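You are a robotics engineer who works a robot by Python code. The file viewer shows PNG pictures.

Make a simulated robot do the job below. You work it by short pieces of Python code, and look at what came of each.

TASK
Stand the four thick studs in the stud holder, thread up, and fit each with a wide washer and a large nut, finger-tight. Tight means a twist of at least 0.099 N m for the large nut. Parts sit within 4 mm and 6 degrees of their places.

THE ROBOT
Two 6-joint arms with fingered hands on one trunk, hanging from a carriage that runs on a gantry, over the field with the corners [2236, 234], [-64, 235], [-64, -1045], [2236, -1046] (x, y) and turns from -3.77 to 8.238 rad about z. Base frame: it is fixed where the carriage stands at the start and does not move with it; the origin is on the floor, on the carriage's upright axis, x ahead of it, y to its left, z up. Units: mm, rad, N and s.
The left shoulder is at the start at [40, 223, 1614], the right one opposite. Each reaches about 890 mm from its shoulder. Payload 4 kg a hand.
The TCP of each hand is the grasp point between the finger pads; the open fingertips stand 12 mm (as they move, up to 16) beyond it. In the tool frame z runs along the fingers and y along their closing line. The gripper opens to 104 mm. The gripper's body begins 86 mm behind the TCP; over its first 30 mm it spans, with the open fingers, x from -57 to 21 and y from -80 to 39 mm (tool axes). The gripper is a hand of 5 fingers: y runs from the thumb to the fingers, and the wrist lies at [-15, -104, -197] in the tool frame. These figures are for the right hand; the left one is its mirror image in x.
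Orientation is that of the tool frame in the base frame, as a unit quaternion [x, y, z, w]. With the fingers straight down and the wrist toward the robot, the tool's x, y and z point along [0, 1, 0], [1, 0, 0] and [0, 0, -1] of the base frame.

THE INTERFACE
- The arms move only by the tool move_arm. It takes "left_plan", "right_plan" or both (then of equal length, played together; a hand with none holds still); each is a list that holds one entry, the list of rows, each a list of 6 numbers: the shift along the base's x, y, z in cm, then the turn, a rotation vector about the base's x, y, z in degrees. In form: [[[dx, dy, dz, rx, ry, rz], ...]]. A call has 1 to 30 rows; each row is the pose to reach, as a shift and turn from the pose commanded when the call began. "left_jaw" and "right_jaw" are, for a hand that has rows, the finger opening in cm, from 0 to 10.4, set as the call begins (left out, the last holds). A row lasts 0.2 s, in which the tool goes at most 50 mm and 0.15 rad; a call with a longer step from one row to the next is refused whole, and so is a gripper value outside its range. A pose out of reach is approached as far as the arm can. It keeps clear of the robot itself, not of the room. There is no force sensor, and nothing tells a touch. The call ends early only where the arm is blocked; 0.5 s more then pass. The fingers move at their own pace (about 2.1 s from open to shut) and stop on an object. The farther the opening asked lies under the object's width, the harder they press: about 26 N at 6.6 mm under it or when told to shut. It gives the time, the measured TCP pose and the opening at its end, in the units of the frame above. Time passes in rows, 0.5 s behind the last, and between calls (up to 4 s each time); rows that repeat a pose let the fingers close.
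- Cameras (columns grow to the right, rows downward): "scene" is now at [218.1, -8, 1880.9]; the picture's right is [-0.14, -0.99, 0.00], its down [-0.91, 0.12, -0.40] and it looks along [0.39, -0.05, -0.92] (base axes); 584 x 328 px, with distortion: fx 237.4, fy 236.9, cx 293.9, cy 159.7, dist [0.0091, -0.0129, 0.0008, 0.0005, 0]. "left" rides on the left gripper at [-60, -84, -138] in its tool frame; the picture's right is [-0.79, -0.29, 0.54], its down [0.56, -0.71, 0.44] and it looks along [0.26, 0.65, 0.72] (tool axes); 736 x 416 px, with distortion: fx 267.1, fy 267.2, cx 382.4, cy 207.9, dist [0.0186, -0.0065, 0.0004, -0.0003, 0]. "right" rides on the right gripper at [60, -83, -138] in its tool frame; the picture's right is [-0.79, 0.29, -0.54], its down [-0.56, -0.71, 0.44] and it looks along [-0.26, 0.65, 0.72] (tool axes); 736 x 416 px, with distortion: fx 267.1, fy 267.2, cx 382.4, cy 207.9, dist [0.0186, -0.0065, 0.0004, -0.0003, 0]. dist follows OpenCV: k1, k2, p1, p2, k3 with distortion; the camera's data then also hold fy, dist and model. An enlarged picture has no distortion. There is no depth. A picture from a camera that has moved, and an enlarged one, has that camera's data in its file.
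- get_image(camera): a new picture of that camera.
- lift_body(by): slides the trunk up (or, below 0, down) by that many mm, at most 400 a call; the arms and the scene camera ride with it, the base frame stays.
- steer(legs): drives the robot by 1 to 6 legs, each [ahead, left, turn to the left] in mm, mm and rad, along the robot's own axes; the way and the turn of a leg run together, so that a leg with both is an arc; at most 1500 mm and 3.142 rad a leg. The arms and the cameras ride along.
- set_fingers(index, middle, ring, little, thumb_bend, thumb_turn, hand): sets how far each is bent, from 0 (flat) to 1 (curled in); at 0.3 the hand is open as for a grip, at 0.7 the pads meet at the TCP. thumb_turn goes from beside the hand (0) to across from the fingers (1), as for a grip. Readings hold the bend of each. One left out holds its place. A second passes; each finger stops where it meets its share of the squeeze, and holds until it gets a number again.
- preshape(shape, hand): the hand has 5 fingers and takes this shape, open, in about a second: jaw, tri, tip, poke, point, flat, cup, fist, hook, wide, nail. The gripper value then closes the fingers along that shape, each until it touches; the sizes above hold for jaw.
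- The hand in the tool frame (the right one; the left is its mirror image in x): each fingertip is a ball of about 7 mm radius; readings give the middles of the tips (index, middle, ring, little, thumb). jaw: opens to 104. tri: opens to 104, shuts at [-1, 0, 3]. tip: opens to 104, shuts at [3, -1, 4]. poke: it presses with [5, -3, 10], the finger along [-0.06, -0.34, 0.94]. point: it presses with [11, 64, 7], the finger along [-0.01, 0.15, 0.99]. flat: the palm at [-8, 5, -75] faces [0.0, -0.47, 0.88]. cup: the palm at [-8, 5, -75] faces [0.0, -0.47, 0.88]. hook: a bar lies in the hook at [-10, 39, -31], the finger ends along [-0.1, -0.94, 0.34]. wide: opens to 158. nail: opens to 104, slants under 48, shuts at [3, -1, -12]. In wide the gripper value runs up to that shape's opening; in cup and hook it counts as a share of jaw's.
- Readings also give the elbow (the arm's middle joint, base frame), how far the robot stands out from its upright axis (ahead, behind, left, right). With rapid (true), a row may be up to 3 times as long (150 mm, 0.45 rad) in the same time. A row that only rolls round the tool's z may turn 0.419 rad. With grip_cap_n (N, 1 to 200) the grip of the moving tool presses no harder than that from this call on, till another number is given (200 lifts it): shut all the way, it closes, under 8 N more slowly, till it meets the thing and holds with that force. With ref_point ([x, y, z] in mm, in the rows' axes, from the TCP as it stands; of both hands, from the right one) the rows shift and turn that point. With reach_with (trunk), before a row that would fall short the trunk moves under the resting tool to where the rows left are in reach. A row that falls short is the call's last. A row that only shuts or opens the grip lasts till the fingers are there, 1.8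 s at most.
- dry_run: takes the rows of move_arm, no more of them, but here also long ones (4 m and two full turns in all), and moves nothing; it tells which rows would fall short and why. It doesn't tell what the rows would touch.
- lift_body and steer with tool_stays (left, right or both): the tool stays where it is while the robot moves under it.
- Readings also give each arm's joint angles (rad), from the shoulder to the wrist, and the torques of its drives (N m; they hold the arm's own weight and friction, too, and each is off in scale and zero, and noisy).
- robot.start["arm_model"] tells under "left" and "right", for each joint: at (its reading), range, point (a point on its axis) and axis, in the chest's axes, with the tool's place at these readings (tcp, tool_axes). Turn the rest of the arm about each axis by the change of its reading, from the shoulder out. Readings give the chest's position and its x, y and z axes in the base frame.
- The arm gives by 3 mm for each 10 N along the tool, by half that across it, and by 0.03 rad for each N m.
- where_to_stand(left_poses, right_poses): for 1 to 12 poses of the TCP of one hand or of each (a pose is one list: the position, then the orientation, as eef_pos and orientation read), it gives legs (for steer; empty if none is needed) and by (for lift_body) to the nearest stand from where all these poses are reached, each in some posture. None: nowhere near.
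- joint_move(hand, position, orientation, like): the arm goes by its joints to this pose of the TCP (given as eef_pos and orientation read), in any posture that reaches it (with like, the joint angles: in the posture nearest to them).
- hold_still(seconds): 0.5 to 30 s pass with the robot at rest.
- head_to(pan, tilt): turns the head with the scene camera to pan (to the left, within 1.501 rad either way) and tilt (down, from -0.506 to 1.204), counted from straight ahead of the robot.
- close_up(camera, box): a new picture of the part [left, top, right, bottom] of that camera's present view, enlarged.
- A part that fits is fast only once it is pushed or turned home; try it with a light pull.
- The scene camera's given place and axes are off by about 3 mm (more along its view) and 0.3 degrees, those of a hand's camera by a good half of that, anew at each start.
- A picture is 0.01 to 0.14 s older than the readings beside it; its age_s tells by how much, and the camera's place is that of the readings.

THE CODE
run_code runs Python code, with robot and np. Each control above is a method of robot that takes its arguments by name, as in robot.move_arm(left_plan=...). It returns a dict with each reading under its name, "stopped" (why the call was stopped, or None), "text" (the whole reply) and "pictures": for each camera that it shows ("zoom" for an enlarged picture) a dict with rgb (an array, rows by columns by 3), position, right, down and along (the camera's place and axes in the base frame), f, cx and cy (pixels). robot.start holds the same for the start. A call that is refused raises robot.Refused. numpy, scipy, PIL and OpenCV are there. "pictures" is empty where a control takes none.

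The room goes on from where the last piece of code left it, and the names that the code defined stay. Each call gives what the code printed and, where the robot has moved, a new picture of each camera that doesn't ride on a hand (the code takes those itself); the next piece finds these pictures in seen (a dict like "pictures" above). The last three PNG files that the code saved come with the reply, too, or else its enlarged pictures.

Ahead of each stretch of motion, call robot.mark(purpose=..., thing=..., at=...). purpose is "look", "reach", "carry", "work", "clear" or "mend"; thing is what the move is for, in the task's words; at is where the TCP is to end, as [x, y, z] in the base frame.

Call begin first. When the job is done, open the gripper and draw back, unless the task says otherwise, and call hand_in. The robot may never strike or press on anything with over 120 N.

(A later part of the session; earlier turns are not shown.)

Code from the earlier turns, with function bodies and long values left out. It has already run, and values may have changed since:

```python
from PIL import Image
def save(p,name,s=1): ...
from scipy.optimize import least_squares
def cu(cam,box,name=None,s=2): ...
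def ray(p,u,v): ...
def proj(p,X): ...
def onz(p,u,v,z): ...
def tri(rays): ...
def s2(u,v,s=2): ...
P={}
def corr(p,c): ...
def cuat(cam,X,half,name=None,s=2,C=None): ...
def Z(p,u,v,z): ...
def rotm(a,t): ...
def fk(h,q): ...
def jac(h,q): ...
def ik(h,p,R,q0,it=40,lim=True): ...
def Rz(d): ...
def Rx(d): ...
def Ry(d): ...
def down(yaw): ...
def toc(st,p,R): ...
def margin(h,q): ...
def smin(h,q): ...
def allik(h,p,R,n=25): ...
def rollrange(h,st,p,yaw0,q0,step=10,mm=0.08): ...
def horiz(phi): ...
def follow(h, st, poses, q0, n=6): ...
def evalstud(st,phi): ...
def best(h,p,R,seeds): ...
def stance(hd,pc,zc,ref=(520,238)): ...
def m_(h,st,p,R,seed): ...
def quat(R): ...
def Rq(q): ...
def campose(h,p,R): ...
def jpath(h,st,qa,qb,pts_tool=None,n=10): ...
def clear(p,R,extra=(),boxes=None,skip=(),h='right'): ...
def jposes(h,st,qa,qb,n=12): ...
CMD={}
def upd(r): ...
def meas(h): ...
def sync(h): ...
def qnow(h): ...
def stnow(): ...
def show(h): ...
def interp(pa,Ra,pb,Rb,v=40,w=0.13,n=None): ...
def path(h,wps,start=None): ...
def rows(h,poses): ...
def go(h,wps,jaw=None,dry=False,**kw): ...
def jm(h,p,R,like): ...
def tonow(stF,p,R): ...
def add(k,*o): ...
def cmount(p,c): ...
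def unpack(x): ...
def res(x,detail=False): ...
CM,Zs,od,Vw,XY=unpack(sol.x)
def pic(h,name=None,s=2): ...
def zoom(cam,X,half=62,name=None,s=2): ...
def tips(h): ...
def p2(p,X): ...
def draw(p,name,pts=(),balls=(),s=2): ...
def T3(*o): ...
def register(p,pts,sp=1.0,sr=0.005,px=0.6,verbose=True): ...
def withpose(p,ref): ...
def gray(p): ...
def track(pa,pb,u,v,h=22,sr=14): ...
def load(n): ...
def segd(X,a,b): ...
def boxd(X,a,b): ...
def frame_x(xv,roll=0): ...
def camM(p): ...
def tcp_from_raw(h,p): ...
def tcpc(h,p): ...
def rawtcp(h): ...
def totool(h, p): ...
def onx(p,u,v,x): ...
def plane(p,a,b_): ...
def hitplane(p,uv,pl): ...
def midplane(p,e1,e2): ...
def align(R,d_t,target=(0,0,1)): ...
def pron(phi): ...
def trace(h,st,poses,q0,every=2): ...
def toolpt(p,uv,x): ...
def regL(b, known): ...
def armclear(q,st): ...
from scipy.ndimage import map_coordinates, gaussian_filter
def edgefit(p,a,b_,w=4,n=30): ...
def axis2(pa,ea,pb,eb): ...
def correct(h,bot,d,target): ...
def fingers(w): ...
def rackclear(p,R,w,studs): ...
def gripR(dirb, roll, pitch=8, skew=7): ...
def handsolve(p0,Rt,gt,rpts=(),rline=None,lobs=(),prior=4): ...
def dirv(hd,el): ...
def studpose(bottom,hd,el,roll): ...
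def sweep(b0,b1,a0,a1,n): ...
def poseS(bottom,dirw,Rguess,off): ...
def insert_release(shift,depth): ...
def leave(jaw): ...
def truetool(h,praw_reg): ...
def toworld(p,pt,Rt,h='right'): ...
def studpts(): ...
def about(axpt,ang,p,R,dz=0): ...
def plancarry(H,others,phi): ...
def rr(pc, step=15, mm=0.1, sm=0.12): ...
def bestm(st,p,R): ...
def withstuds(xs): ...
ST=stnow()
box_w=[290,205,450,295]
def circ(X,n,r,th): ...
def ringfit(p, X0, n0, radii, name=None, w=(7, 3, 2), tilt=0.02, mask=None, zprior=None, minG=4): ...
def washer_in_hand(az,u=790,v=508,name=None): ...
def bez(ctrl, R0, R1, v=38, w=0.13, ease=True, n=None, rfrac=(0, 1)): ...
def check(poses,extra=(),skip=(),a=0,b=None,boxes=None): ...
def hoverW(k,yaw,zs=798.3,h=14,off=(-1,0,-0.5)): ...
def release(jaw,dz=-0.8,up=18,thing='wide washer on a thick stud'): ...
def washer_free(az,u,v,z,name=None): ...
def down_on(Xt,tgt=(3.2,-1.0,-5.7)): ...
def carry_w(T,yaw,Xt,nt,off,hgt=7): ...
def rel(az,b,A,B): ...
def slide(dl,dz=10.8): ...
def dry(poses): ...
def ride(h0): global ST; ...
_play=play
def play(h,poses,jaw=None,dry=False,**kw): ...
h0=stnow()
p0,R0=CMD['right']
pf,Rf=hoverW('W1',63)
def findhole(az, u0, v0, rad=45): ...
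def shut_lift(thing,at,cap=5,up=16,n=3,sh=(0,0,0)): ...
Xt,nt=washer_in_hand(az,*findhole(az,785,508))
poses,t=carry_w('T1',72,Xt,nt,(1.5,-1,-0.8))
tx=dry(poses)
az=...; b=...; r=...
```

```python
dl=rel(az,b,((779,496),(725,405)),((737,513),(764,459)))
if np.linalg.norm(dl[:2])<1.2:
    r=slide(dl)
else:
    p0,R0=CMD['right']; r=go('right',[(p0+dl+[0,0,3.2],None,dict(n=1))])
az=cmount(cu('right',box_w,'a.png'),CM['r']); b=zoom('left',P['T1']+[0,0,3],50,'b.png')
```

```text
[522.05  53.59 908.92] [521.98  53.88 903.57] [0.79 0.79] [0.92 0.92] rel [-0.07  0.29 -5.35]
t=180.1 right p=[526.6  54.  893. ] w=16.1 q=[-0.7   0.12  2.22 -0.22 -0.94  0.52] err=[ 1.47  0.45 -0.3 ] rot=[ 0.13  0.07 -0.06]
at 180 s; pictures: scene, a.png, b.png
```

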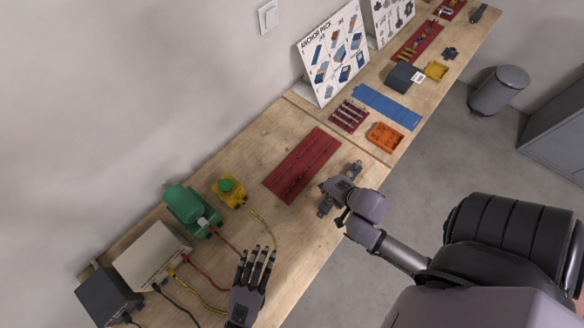

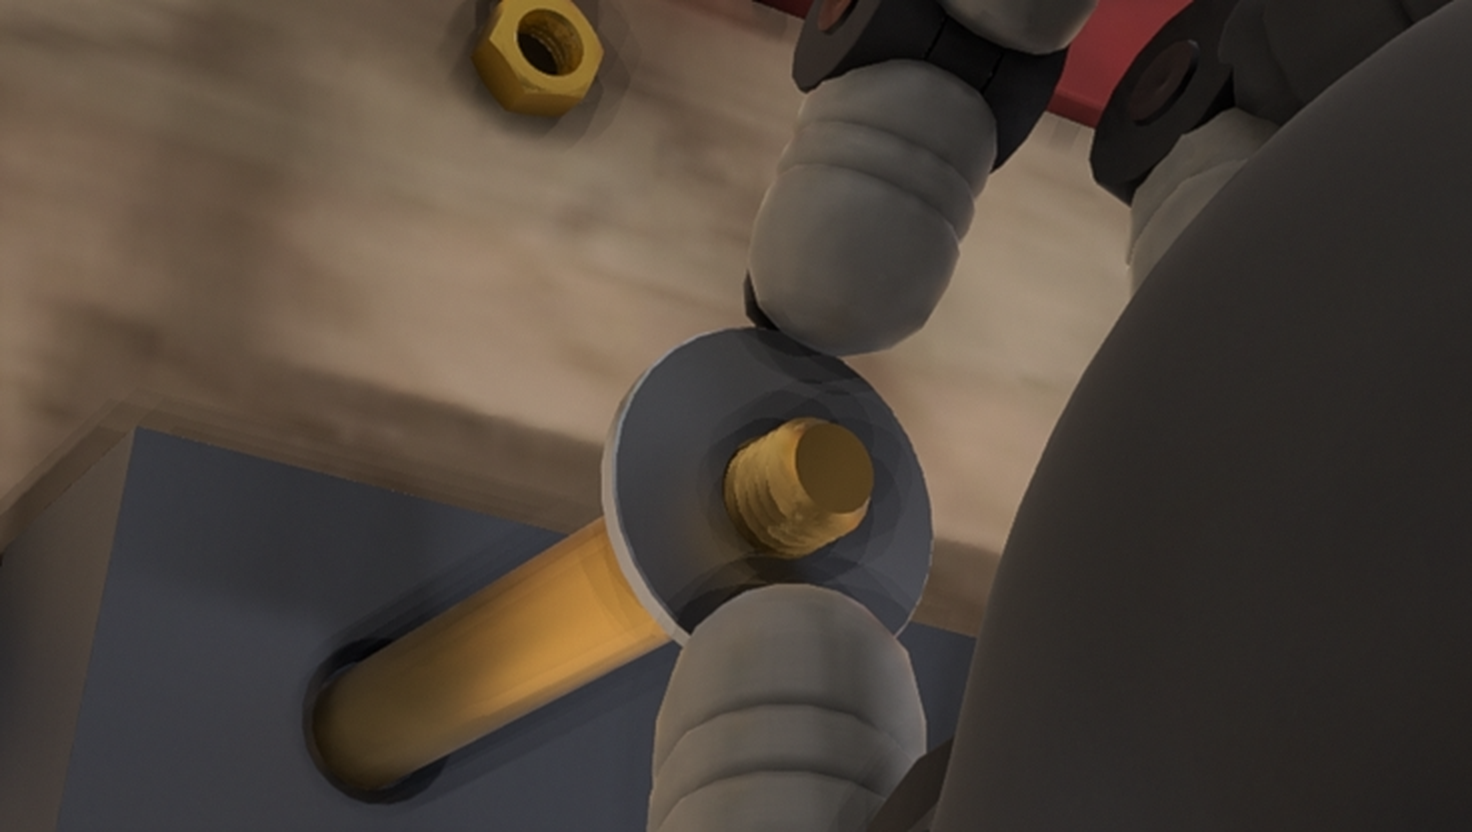

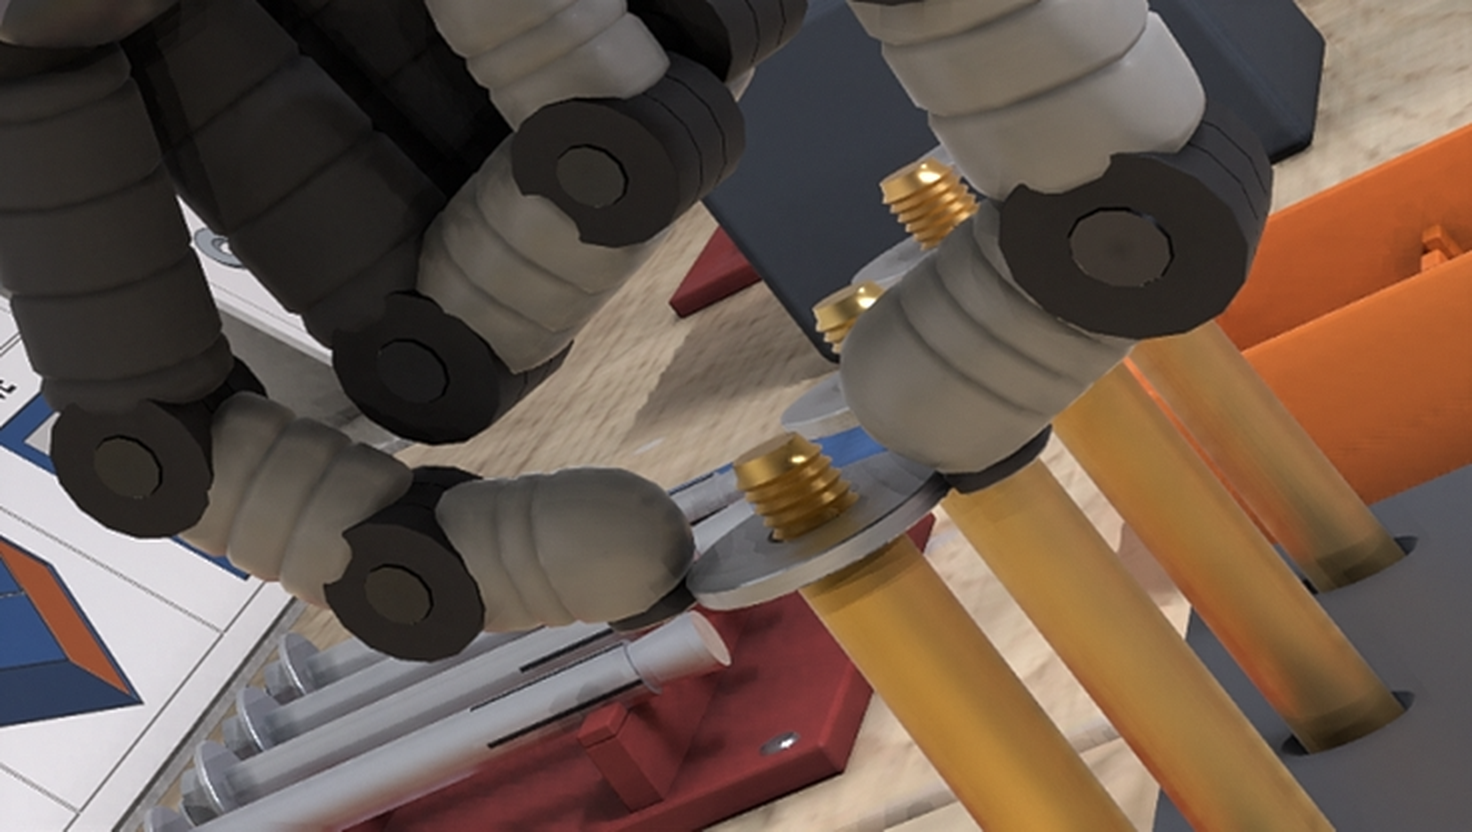

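```python
def montage(ps,name,cols=2,s=1):
    ims=[Image.fromarray(p['rgb'].astype(np.uint8)) for p in ps]; w=max(i.width for i in ims); h=max(i.height for i in ims)
    M=Image.new('RGB',(w*cols,h*((len(ims)+cols-1)//cols)))
    for k,i in enumerate(ims): M.paste(i,((k%cols)*w,(k//cols)*h))
    M.resize((int(M.width*s),int(M.height*s)),Image.LANCZOS).save(name)
zs={k:zoom('scene',P[k],24) for k in('N1','N2','N3','N4')}
zr={k:zoom('right',P[k],40) for k in('N1','N2','N3','N4')}
montage(list(zs.values()),'a.png'); montage(list(zr.values()),'b.png')
```

```text
at 180 s; pictures: a.png, b.png
```

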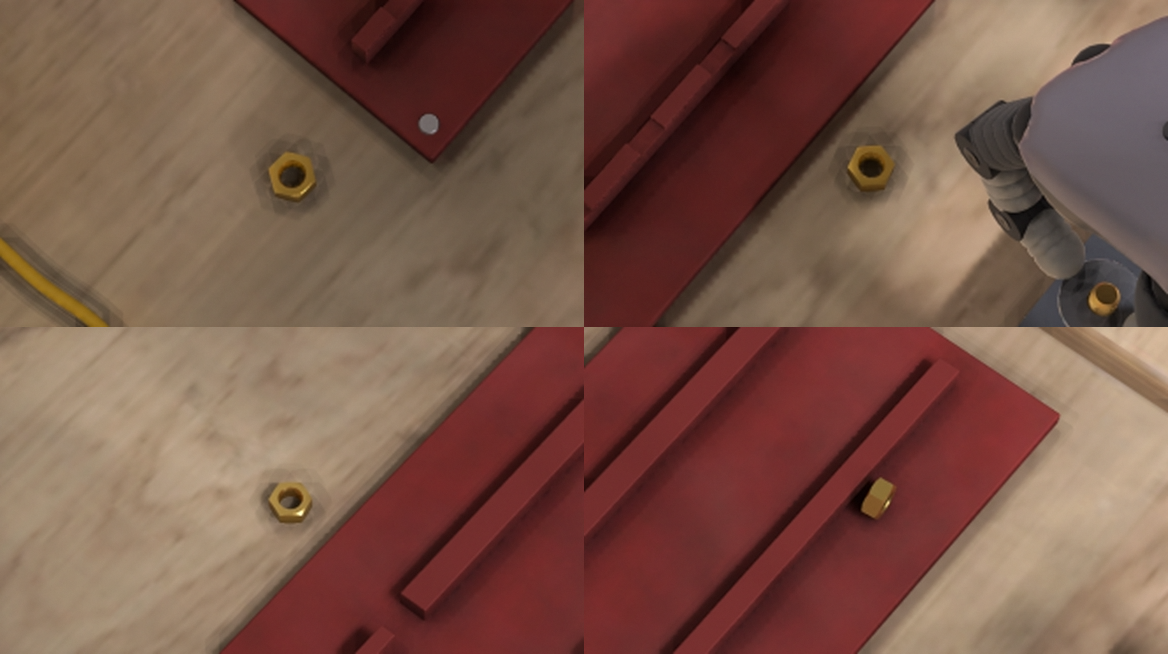

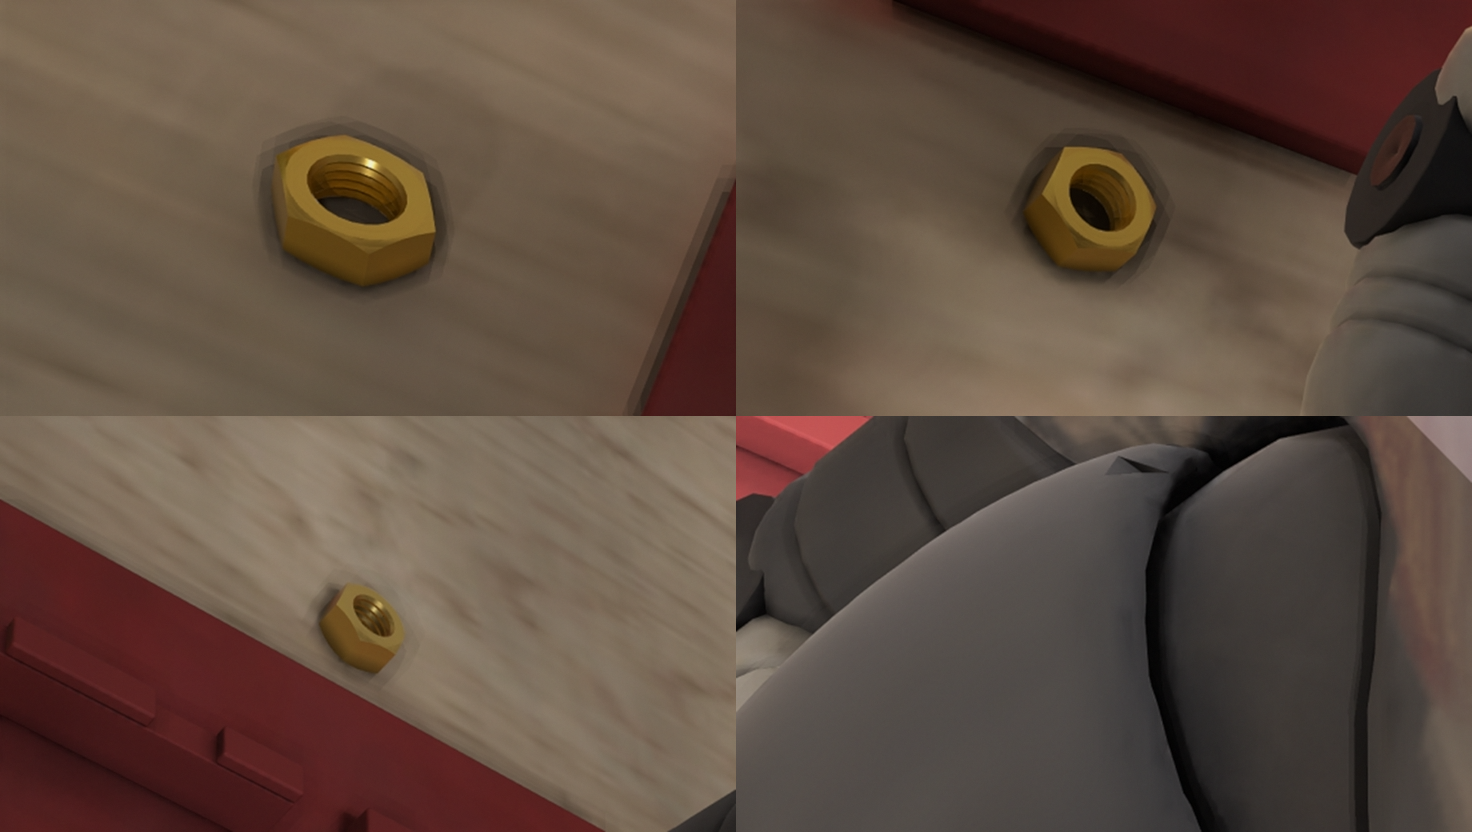

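```python
def hexang(p,pts,z,one=False):
    X=np.array([onz(p,*(uv if one else s2(*uv)),z) for uv in pts]); c_=X.mean(0); d=X-c_
    a=np.degrees(np.angle(np.exp(6j*np.arctan2(d[:,1],d[:,0])).mean()))/6
    print('centre',c_,'radii',np.hypot(d[:,0],d[:,1]).round(1),'flat normal heading',round((a+30)%60,1)); return (a+30)%60
HEX={}
HEX['N1']=hexang(zr['N1'],[(344,135),(423,173),(435,232),(368,253),(283,210),(277,151)],804.2,True)
HEX['N2']=hexang(zr['N2'],[(u-736,v) for u,v in [(1063,147),(1120,153),(1155,206),(1138,250),(1078,246),(1040,192)]],804.2,True)
HEX['N3']=hexang(zr['N3'],[(u,v-416) for u,v in [(352,583),(385,595),(406,627),(394,652),(358,641),(336,605)]],804.2,True)
for Zc in (1398,1483):
  st=ST[:2]+(Zc,ST[3])
  for k in('N1','N2','N3','N4'):
    print(Zc,k,[(y,round(float(bestm(st,np.r_[P[k][:2],796],down(y))[0]),2)) for y in range(-20,221,20)])
# left arm if its tool stays while the trunk rises
ql=qnow('left')
for dz in (0,40,85): print(ik('left',*toc(ST[:2]+(ST[2]+dz,ST[3]),*meas('left')),ql))
```

```text
centre [404.97 193.31 804.2 ] radii [7.3 7.5 7.7 7.6 7.6 7.5] flat normal heading 24.0
centre [543.41 143.23 804.2 ] radii [7.4 7.4 7.4 7.5 7.4 7.7] flat normal heading 45.0
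centre [614.73 325.22 804.2 ] radii [7.1 8.  7.7 7.2 8.4 7.8] flat normal heading 41.2
1398 N1 [(-20, -1.0), (0, -1.0), (20, -1.0), (40, -1.0), (60, -1.0), (80, 0.04), (100, 0.14), (120, 0.24), (140, 0.33), (160, 0.37), (180, 0.37), (200, 0.26), (220, 0.12)]
1398 N2 [(-20, 0.2), (0, 0.19), (20, 0.22), (40, 0.27), (60, 0.35), (80, 0.45), (100, 0.57), (120, 0.69), (140, 0.71), (160, 0.77), (180, 0.51), (200, 0.27), (220, 0.09)]
1398 N3 [(-20, -1.0), (0, 0.34), (20, 0.37), (40, 0.41), (60, 0.46), (80, 0.54), (100, 0.6), (120, 0.5), (140, 0.28), (160, -1.0), (180, -1.0), (200, -1.0), (220, -1.0)]
1398 N4 [(-20, 0.54), (0, 0.57), (20, 0.61), (40, 0.68), (60, 0.69), (80, 0.56), (100, 0.48), (120, 0.49), (140, 0.44), (160, 0.26), (180, -1.0), (200, -1.0), (220, -1.0)]
1483 N1 [(-20, 0.0), (0, -1.0), (20, 0.0), (40, 0.03), (60, 0.07), (80, 0.11), (100, 0.17), (120, 0.25), (140, 0.32), (160, 0.35), (180, 0.35), (200, 0.32), (220, 0.16)]
1483 N2 [(-20, 0.21), (0, 0.21), (20, 0.24), (40, 0.28), (60, 0.34), (80, 0.4), (100, 0.5), (120, 0.56), (140, 0.6), (160, 0.6), (180, 0.51), (200, 0.39), (220, 0.27)]
1483 N3 [(-20, -1.0), (0, -1.0), (20, -1.0), (40, 0.15), (60, 0.2), (80, 0.3), (100, 0.13), (120, -1.0), (140, -1.0), (160, -1.0), (180, -1.0), (200, -1.0), (220, -1.0)]
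1483 N4 [(-20, 0.27), (0, 0.47), (20, 0.53), (40, 0.47), (60, 0.41), (80, 0.36), (100, 0.32), (120, 0.18), (140, -1.0), (160, -1.0), (180, -1.0), (200, -1.0), (220, -1.0)]
(array([-0.49, -0.16,  2.03,  1.65, -1.3 , -1.66]), True)
(array([-0.45, -0.13,  1.88,  1.71, -1.29, -1.78]), True)
(array([-0.38, -0.1 ,  1.68,  1.78, -1.31, -1.92]), True)
at 180 s; pictures: none, as the robot has not moved
```

```python
NP=np.array([3.3,-1.5,0])
def hoverN(k,yaw,zs=798.3,h=16,off=(0.5,-0.5,-1)):
    R=down(yaw); return np.r_[P[k][:2],zs-3+h]-R@NP-np.array(off),R
r=release(24,dz=-0.2)
pf,Rf=hoverN('N3',26); p0,R0=CMD['right']
poses=bez([p0,p0+[10,50,15],pf+[-15,-50,90],pf+[0,0,55],pf],R0,Rf,v=45)
t=check(poses,a=1,b=-1); tx=dry(poses+[(pf-[0,0,17],Rf)]); print(tx[:150])
if 'short' not in tx:
    robot.mark(purpose='reach',thing='large nut',at=(pf-[0,0,16]).round().tolist())
    r=play('right',poses); print(r['right_fingertips']); az=cmount(cu('right',box_w,'a.png'),CM['r']); b=zoom('left',P['T2']+[0,0,0],50,'b.png'); a=pic('right','d.png')
```

```text
t=182.2 right p=[523.6  53.4 910.8] w=24.3 q=[-0.7   0.12  2.28 -0.21 -0.99  0.51] err=[-1.53 -0.15 -0.3 ] rot=[ 0.13  0.07 -0.06]
9 rows; margin,smin,step (0.25, np.float64(0.308), np.float64(0.26)) clear (27.5, 'stud522', (np.float64(0.0), np.float64(-36.0), np.float64(-20.0)))
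every row is in reach
right fingertips at the last pose, as now bent (base frame): [[631.0, 337.0, 805.0], [618.0, 311.0, 841.0], [623.0, 295.0, 850.0
t=184.6 right p=[616.8 322.1 811.4] w=24.3 q=[ 0.3   0.12  1.01 -0.53 -1.06  1.33] err=[ 0.03  0.41 -0.9 ] rot=[ 0.22  0.13 -0.01]
[[8.0, 19.1, -11.4], [-11.0, -3.9, -47.8], [-26.1, -6.8, -56.4], [-42.0, -10.3, -62.3], [1.1, -20.8, -13.4]]
at 185 s; pictures: scene, a.png, b.png, d.png
```

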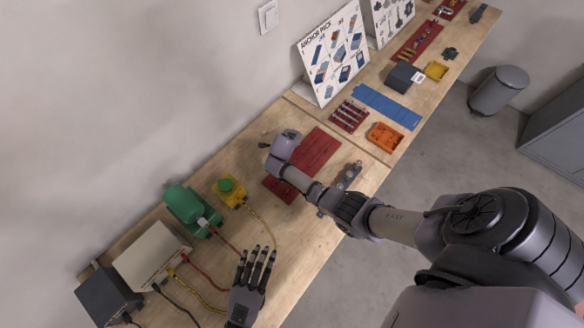

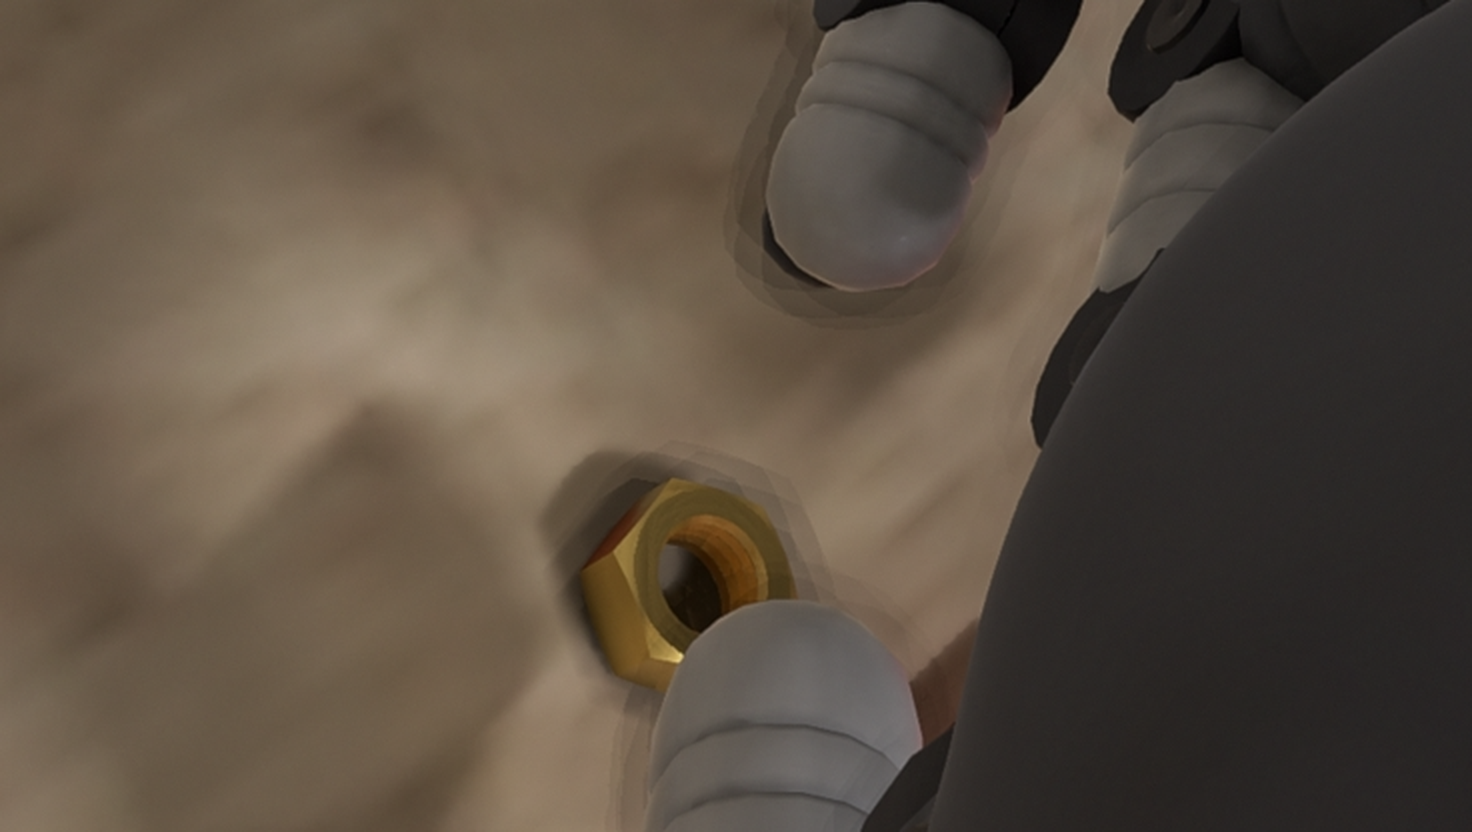

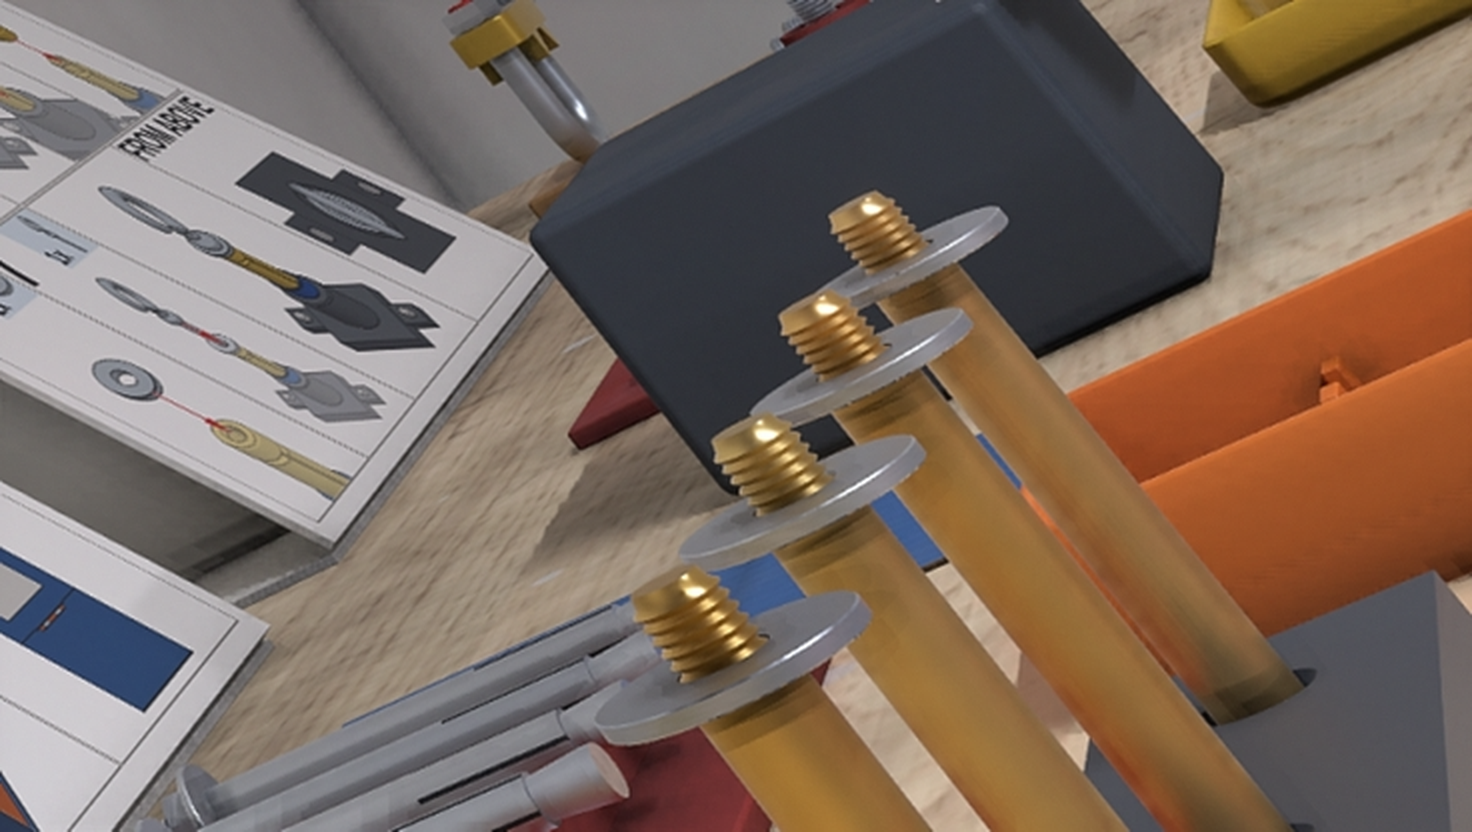

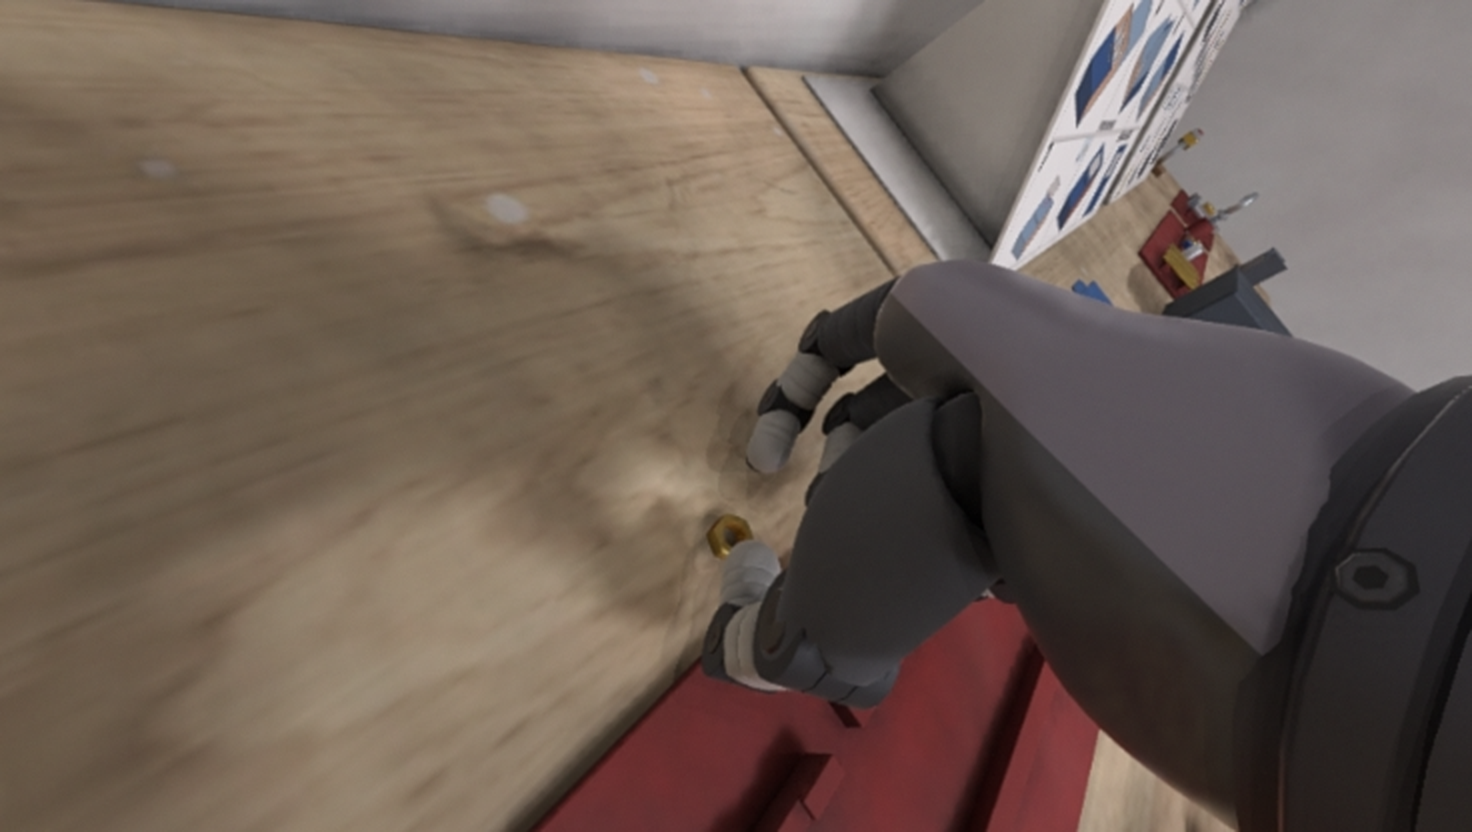

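```python
gt=totool('right',az)
X0=Z(gt,713,576,7.4); print(X0)
for uv in [(661,570),(703,514),(768,578),(636,560),(697,488)]: print(np.linalg.norm((Z(gt,*uv,7.4)-X0)[:2]).round(2),end=' ')
cs=[Z(gt,*uv,8.0) for uv in [(674,478),(757,505),(615,553),(648,657)]]
print([ (np.linalg.norm((c_-X0)[:2]).round(2), np.degrees(np.arctan2(*(c_-X0)[1::-1])).round(1)) for c_ in cs])
print('bottom corner',Z(gt,583,570,13.3)-X0,Z(gt,614,674,13.3)-X0)
def nutwire(X,n,ang,H=6.5):
    # X: centre of the top face, n: its outward normal, ang: heading of a corner (deg, in the picture's frame axes)
    n=np.array(n,float); n/=np.linalg.norm(n); u=np.array([np.cos(np.radians(ang)),np.sin(np.radians(ang)),0]); u-=n*(u@n); u/=np.linalg.norm(u); v=np.cross(n,u)
    pts=[]
    for a_ in np.radians(np.arange(0,360,5)):
        m=(np.degrees(a_)%60)-30; rr_=6.5/np.cos(np.radians(m)); dz=(rr_-6.3)*0.577; e=np.cos(a_)*u+np.sin(a_)*v
        pts+=[X+rr_*e-n*dz, X+rr_*e-n*(H-dz)]
    return pts+list(circ(X,n,4.15,np.radians(np.arange(0,360,10))))
draw(gt,'d.png',pts=nutwire(X0,[0,0,-1],-12))
```

```text
[ 1.15 -1.04  7.4 ]
4.14 4.43 4.52 6.1 6.31 [(np.float64(7.41), np.float64(45.6)), (np.float64(7.22), np.float64(101.8)), (np.float64(7.44), np.float64(-16.8)), (np.float64(7.77), np.float64(-74.4))]
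bottom corner [ 6.97 -1.69  5.9 ] [ 1.93 -7.2   5.9 ]
at 185 s; pictures: d.png
```

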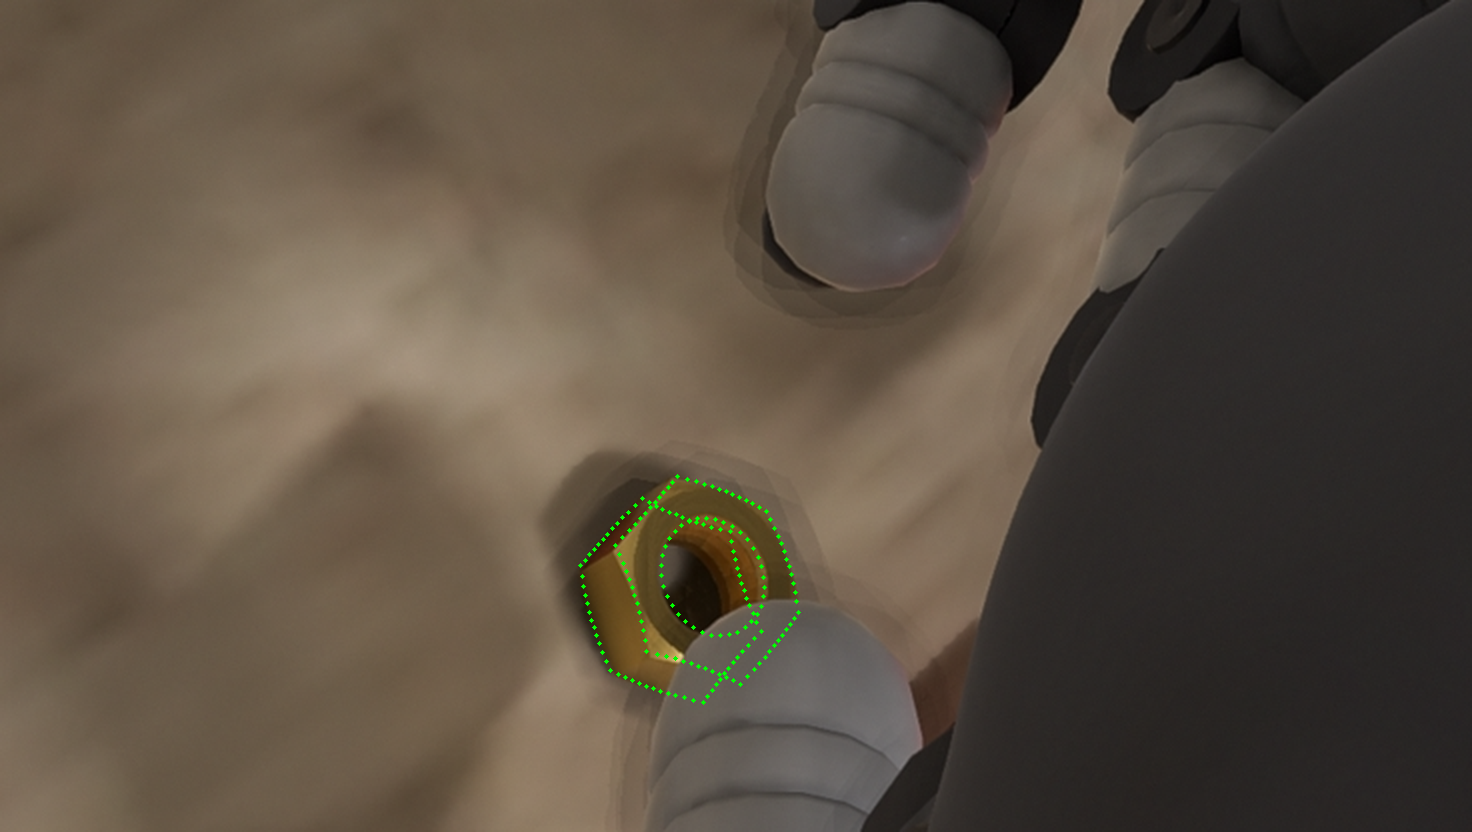

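```python
NT=(3.7,-1.4,-9.8)
r=down_on(X0,NT); print(r['right_fingertips'])
az=cmount(cu('right',box_w,'a.png'),CM['r']); gt=totool('right',az)
draw(gt,'a.png',pts=nutwire(np.array(NT),[0,0,-1],-16)[::3])
```

```text
shift [  1.44  -2.13 -17.2 ]
t=185.3 right p=[618.2 322.8 794.5] w=24.4 q=[ 0.31  0.12  0.93 -0.55 -1.01  1.36] err=[-0.01  3.24 -0.6 ] rot=[0.34 0.33 0.24]
[[8.0, 19.1, -11.4], [-11.0, -3.9, -47.8], [-26.1, -6.8, -56.4], [-42.0, -10.3, -62.3], [1.1, -20.8, -13.4]]
at 185 s; pictures: scene, a.png
```

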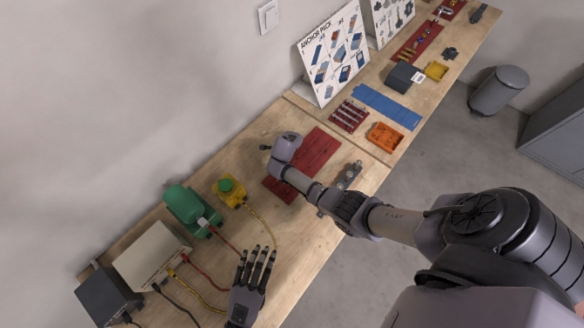

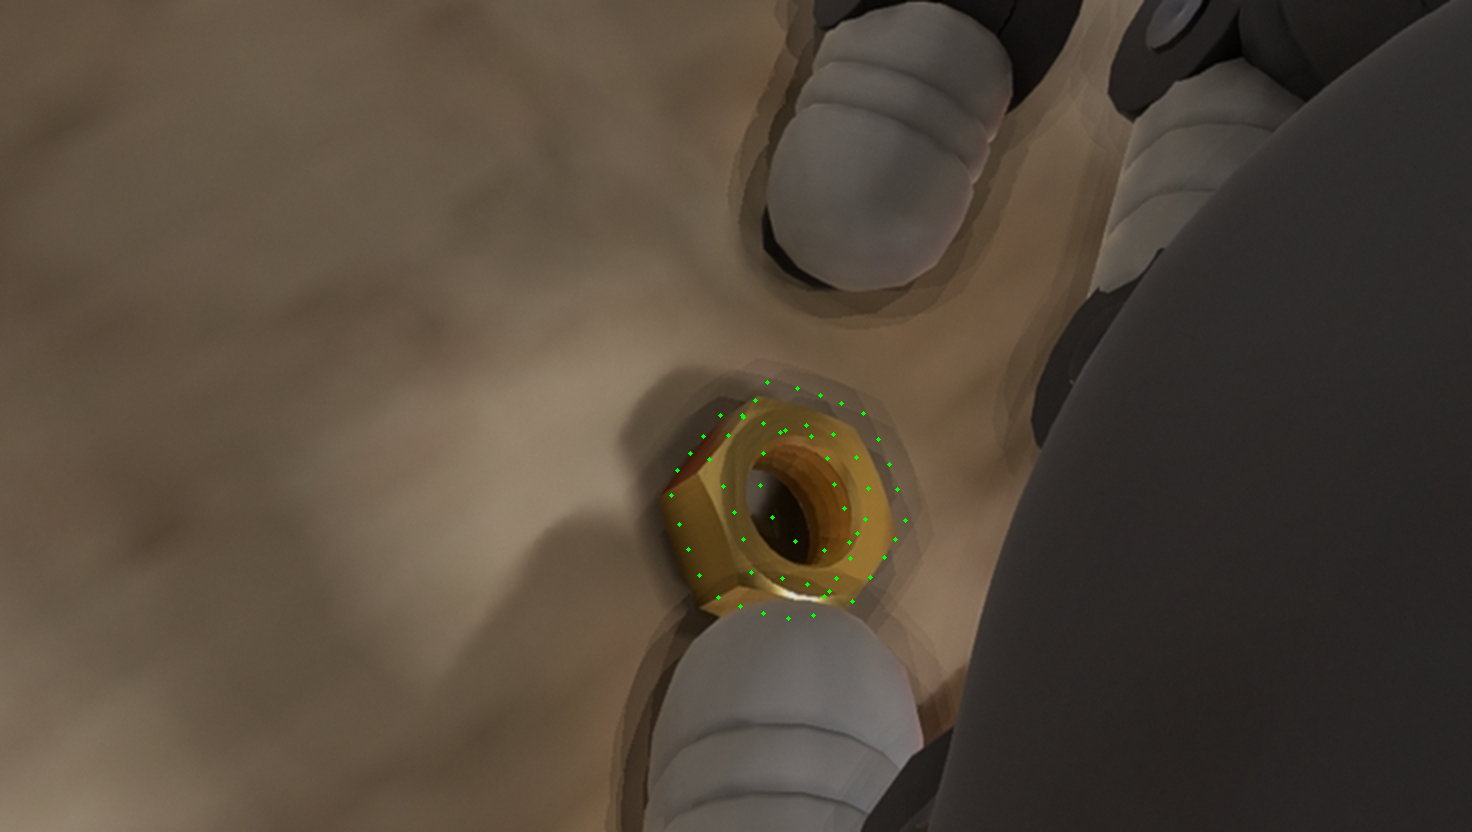

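```python
r=shut_lift('large nut to a thick stud',[522,53,900],sh=(0,-0.6,0.6),n=4)
az=cmount(cu('right',box_w,'a.png'),CM['r']); b=zoom('left',P['N3']+[0,0,15],30,'b.png')
```

```text
t=187.2 right p=[619.1 319.8 795.9] w=7.8 q=[ 0.31  0.12  0.94 -0.55 -1.01  1.36] err=[1.43 0.51 1.4 ] rot=[0.34 0.33 0.24]
t=188.0 right p=[618.1 320.7 807.9] w=7.6 q=[ 0.29  0.12  1.01 -0.53 -1.06  1.33] err=[ 0.43  1.41 -2.6 ] rot=[0.22 0.13 0.24]
[6.6, 8.2, -12.4] [-0.3, -14.6, -13.4]
at 188 s; pictures: scene, a.png, b.png
```

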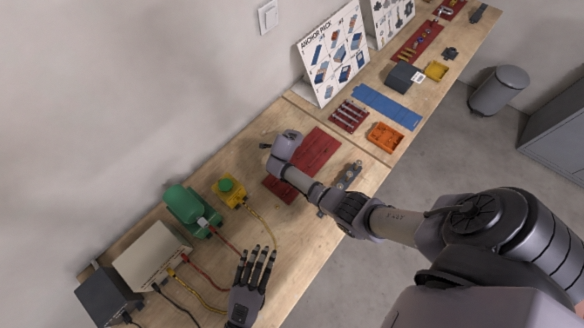

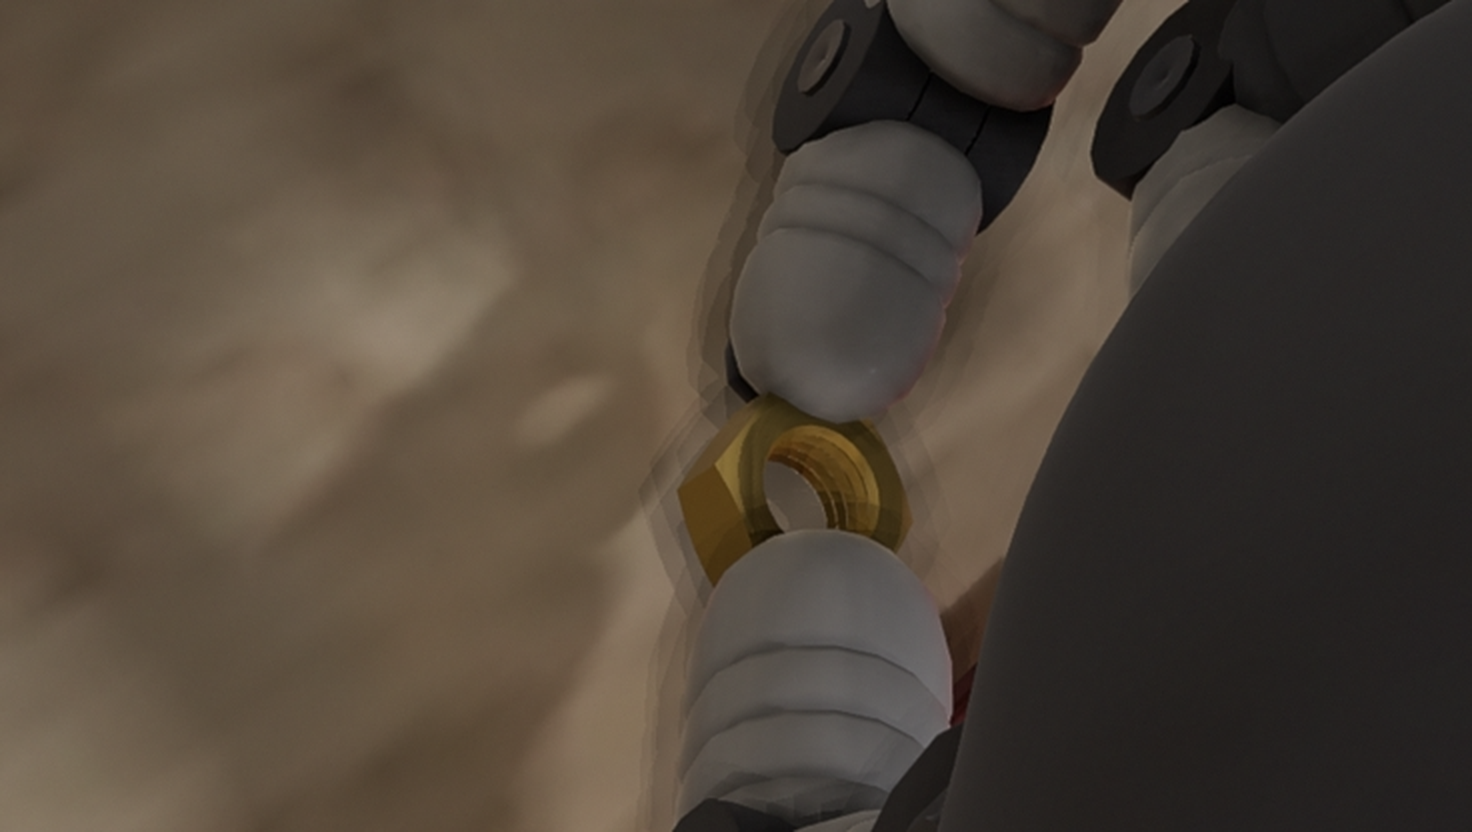

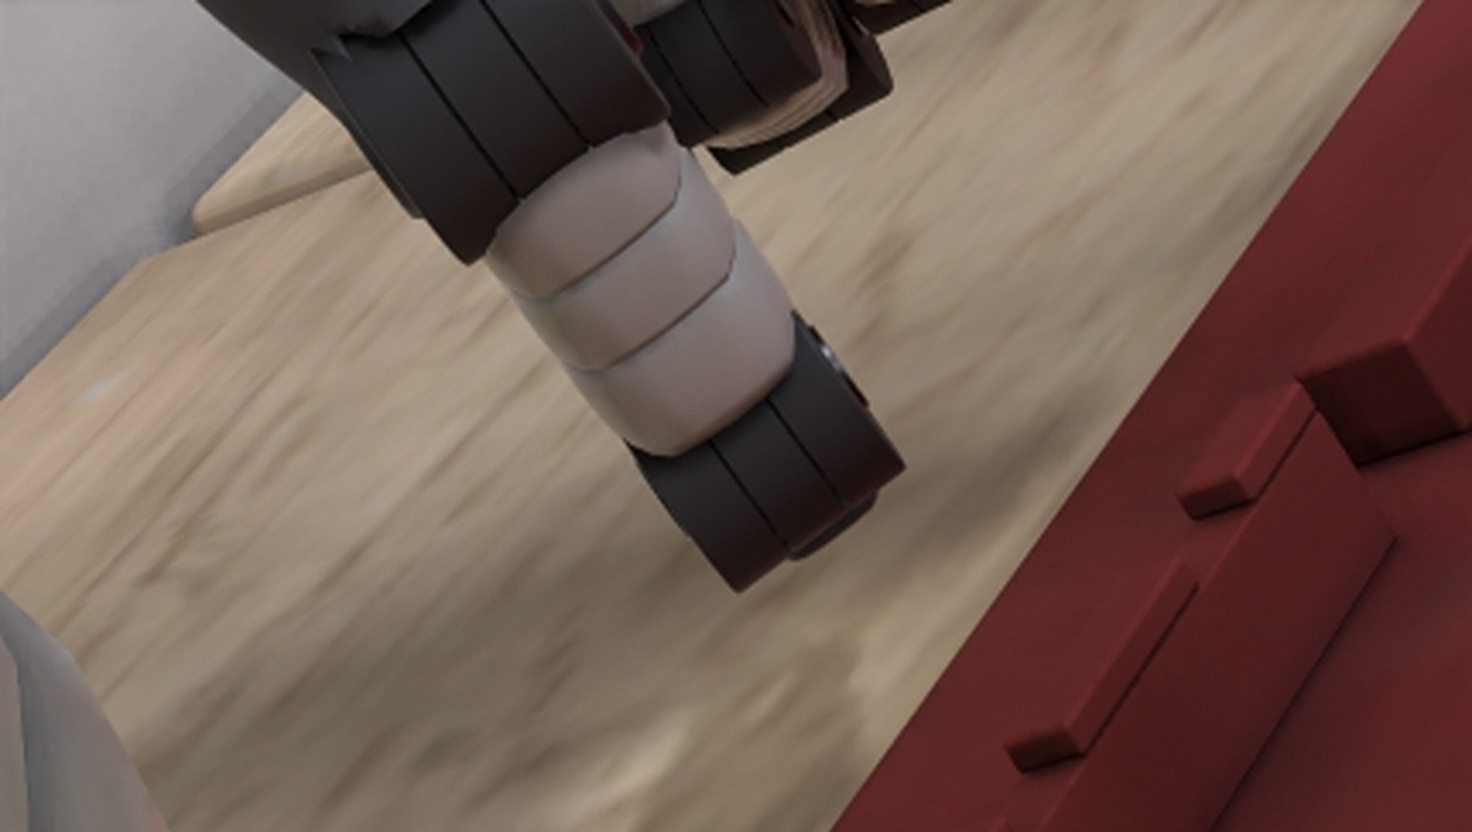

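```python
def nutframe(x):
    n=np.array([x[3],x[4],-1.]); n/=np.linalg.norm(n); u=np.array([np.cos(x[5]),np.sin(x[5]),0]); u-=n*(u@n); u/=np.linalg.norm(u); return x[:3],u,np.cross(u,n),n
def nutedges(H=6.5):
    E=[]   # (point, tangent, kind, outward normals of the two faces) in nut axes: u,v,n(up)
    for a_ in np.radians(np.arange(1.5,360,3)):
        def hp(a_,top):
            m=(np.degrees(a_)%60)-30; r_=6.5/np.cos(np.radians(m)); dz=(r_-6.25)*0.577
            return np.array([r_*np.cos(a_),r_*np.sin(a_),-dz if top else -H+dz])
        fa=np.radians(np.degrees(a_)//60*60+30); fn=np.array([np.cos(fa),np.sin(fa),0])
        E.append((hp(a_,1),hp(a_+.002,1)-hp(a_-.002,1),'top',fn)); E.append((hp(a_,0),hp(a_+.002,0)-hp(a_-.002,0),'bot',fn))
    for a_ in np.radians(np.arange(0,360,5)):
        e=np.array([np.cos(a_),np.sin(a_),0]); E.append((4.35*e,np.array([-e[1],e[0],0]),'hole',e))
    for a_ in np.radians(np.arange(0,360,60)):
        e=np.array([np.cos(a_),np.sin(a_),0])
        for z in np.linspace(-1.2,-H+1.2,9): E.append((7.505*e+[0,0,z],np.array([0,0,1.]),'vert',e))
    return E
NE=nutedges()
def goldmask(p):
    im=p['rgb'].astype(float); return (im[...,0]-im[...,2])/(im[...,0]+1)>0.52
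def nutfit(gt,x0,name=None,w=(5,3,2),tilt=0.15,zs=None,zsig=0.5,mask=None):
    from scipy.ndimage import binary_dilation
    im=gaussian_filter(gt['rgb'].astype(float),(0.6,0.6,0)); gm=binary_dilation(goldmask(gt),iterations=2); x=np.array(x0,float)
    def W(x,Q): X,u,v,n=nutframe(x); return X+Q@np.array([u,v,n])
    for ww in w:
        X,u,v,n=nutframe(x); cam=np.array([u,v,n])@(gt['position']-X); cam/=np.linalg.norm(cam); Q=[];O=[];NN=[]
        for pnt,tg,kind,fn in NE:
            if kind=='bot' and fn@cam<0.08: continue
            if kind=='vert' and fn@cam<-0.15: continue
            uv=proj(gt,W(x,np.array([pnt,pnt+tg/np.linalg.norm(tg)*0.05]))); t=uv[1]-uv[0]; t/=np.linalg.norm(t); N=np.array([-t[1],t[0]])
            if mask and mask(*(uv[0]*2+0.5)): continue
            ss=np.arange(-ww,ww+.01,0.2); xy=uv[0]+ss[:,None]*N
            pr=np.stack([map_coordinates(im[:,:,k],[xy[:,1],xy[:,0]],order=1,mode='nearest') for k in range(3)],1)
            g=gaussian_filter(np.linalg.norm(np.gradient(pr,axis=0),axis=1)*5,2); j=g.argmax()
            if g[j]>3 and 0<j<len(ss)-1 and gm[int(round(xy[j,1])),int(round(xy[j,0]))]: Q.append(pnt);O.append(xy[j]);NN.append(N)
        Q,O,NN=map(np.array,(Q,O,NN))
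        f=lambda x:np.r_[np.sum((proj(gt,W(x,Q))-O)*NN,1),x[3:5]/tilt*0.3,[] if zs is None else [(x[2]-zs)/zsig*0.3]*12]
        s=least_squares(f,x,loss='cauchy',f_scale=0.5); x=s.x
    print('nut',x[:3],'tilt deg',np.degrees(x[3:5]),'corner',round(np.degrees(x[5]),1),'n',len(Q),'res',np.median(np.abs(s.fun)).round(2))
    if name: draw(gt,name,pts=W(x,Q[::2]))
    return x
def nutinit(gt,corners,z=-9.8,zsig=1.0):
    # corners: {(k,top):(u,v)} with k counted from the corner near -16 deg toward +y
    def f(x):
        X,u,v,n=nutframe(x); o=[]
        for (k,top),uv in corners.items():
            if k=='c': Q=X
            else: a_=np.radians(60*k); Q=X+7.505*(np.cos(a_)*u+np.sin(a_)*v)-n*(0.72 if top else 5.78)
            o+=list(proj(gt,Q)[0]-s2(*uv))
        return np.r_[o,(x[2]-z)/zsig,x[3:5]/0.15]
    s=least_squares(f,np.array([3,-1,z,0,0,-0.28])); print('init',s.x[:3],np.degrees(s.x[3:]),s.fun.round(1)); return s.x
gt=totool('right',az)
x0=nutinit(gt,{(0,1):(715,463),(0,0):(678,490),(1,1):(766,395),(2,1):(872,419),(3,1):(913,521)})
fm=lambda u,v:np.hypot((u-822)/135,(v-655)/128)<1.04 or np.hypot((u-838)/108,(v-320)/104)<1.03
xn=nutfit(gt,x0,'d.png',zs=-9.9,mask=fm)
```

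```text
init [ 2.75 -0.62 -8.74] [  4.25   2.63 -15.12] [-0.9  0.2 -0.2  1.6  2.2 -2.8 -1.7  0.3  0.7  0.6  1.1  0.5  0.3]
nut [ 3.15 -1.23 -9.7 ] tilt deg [1.59 0.68] corner -16.6 n 132 res 0.15
at 188 s; pictures: d.png
```

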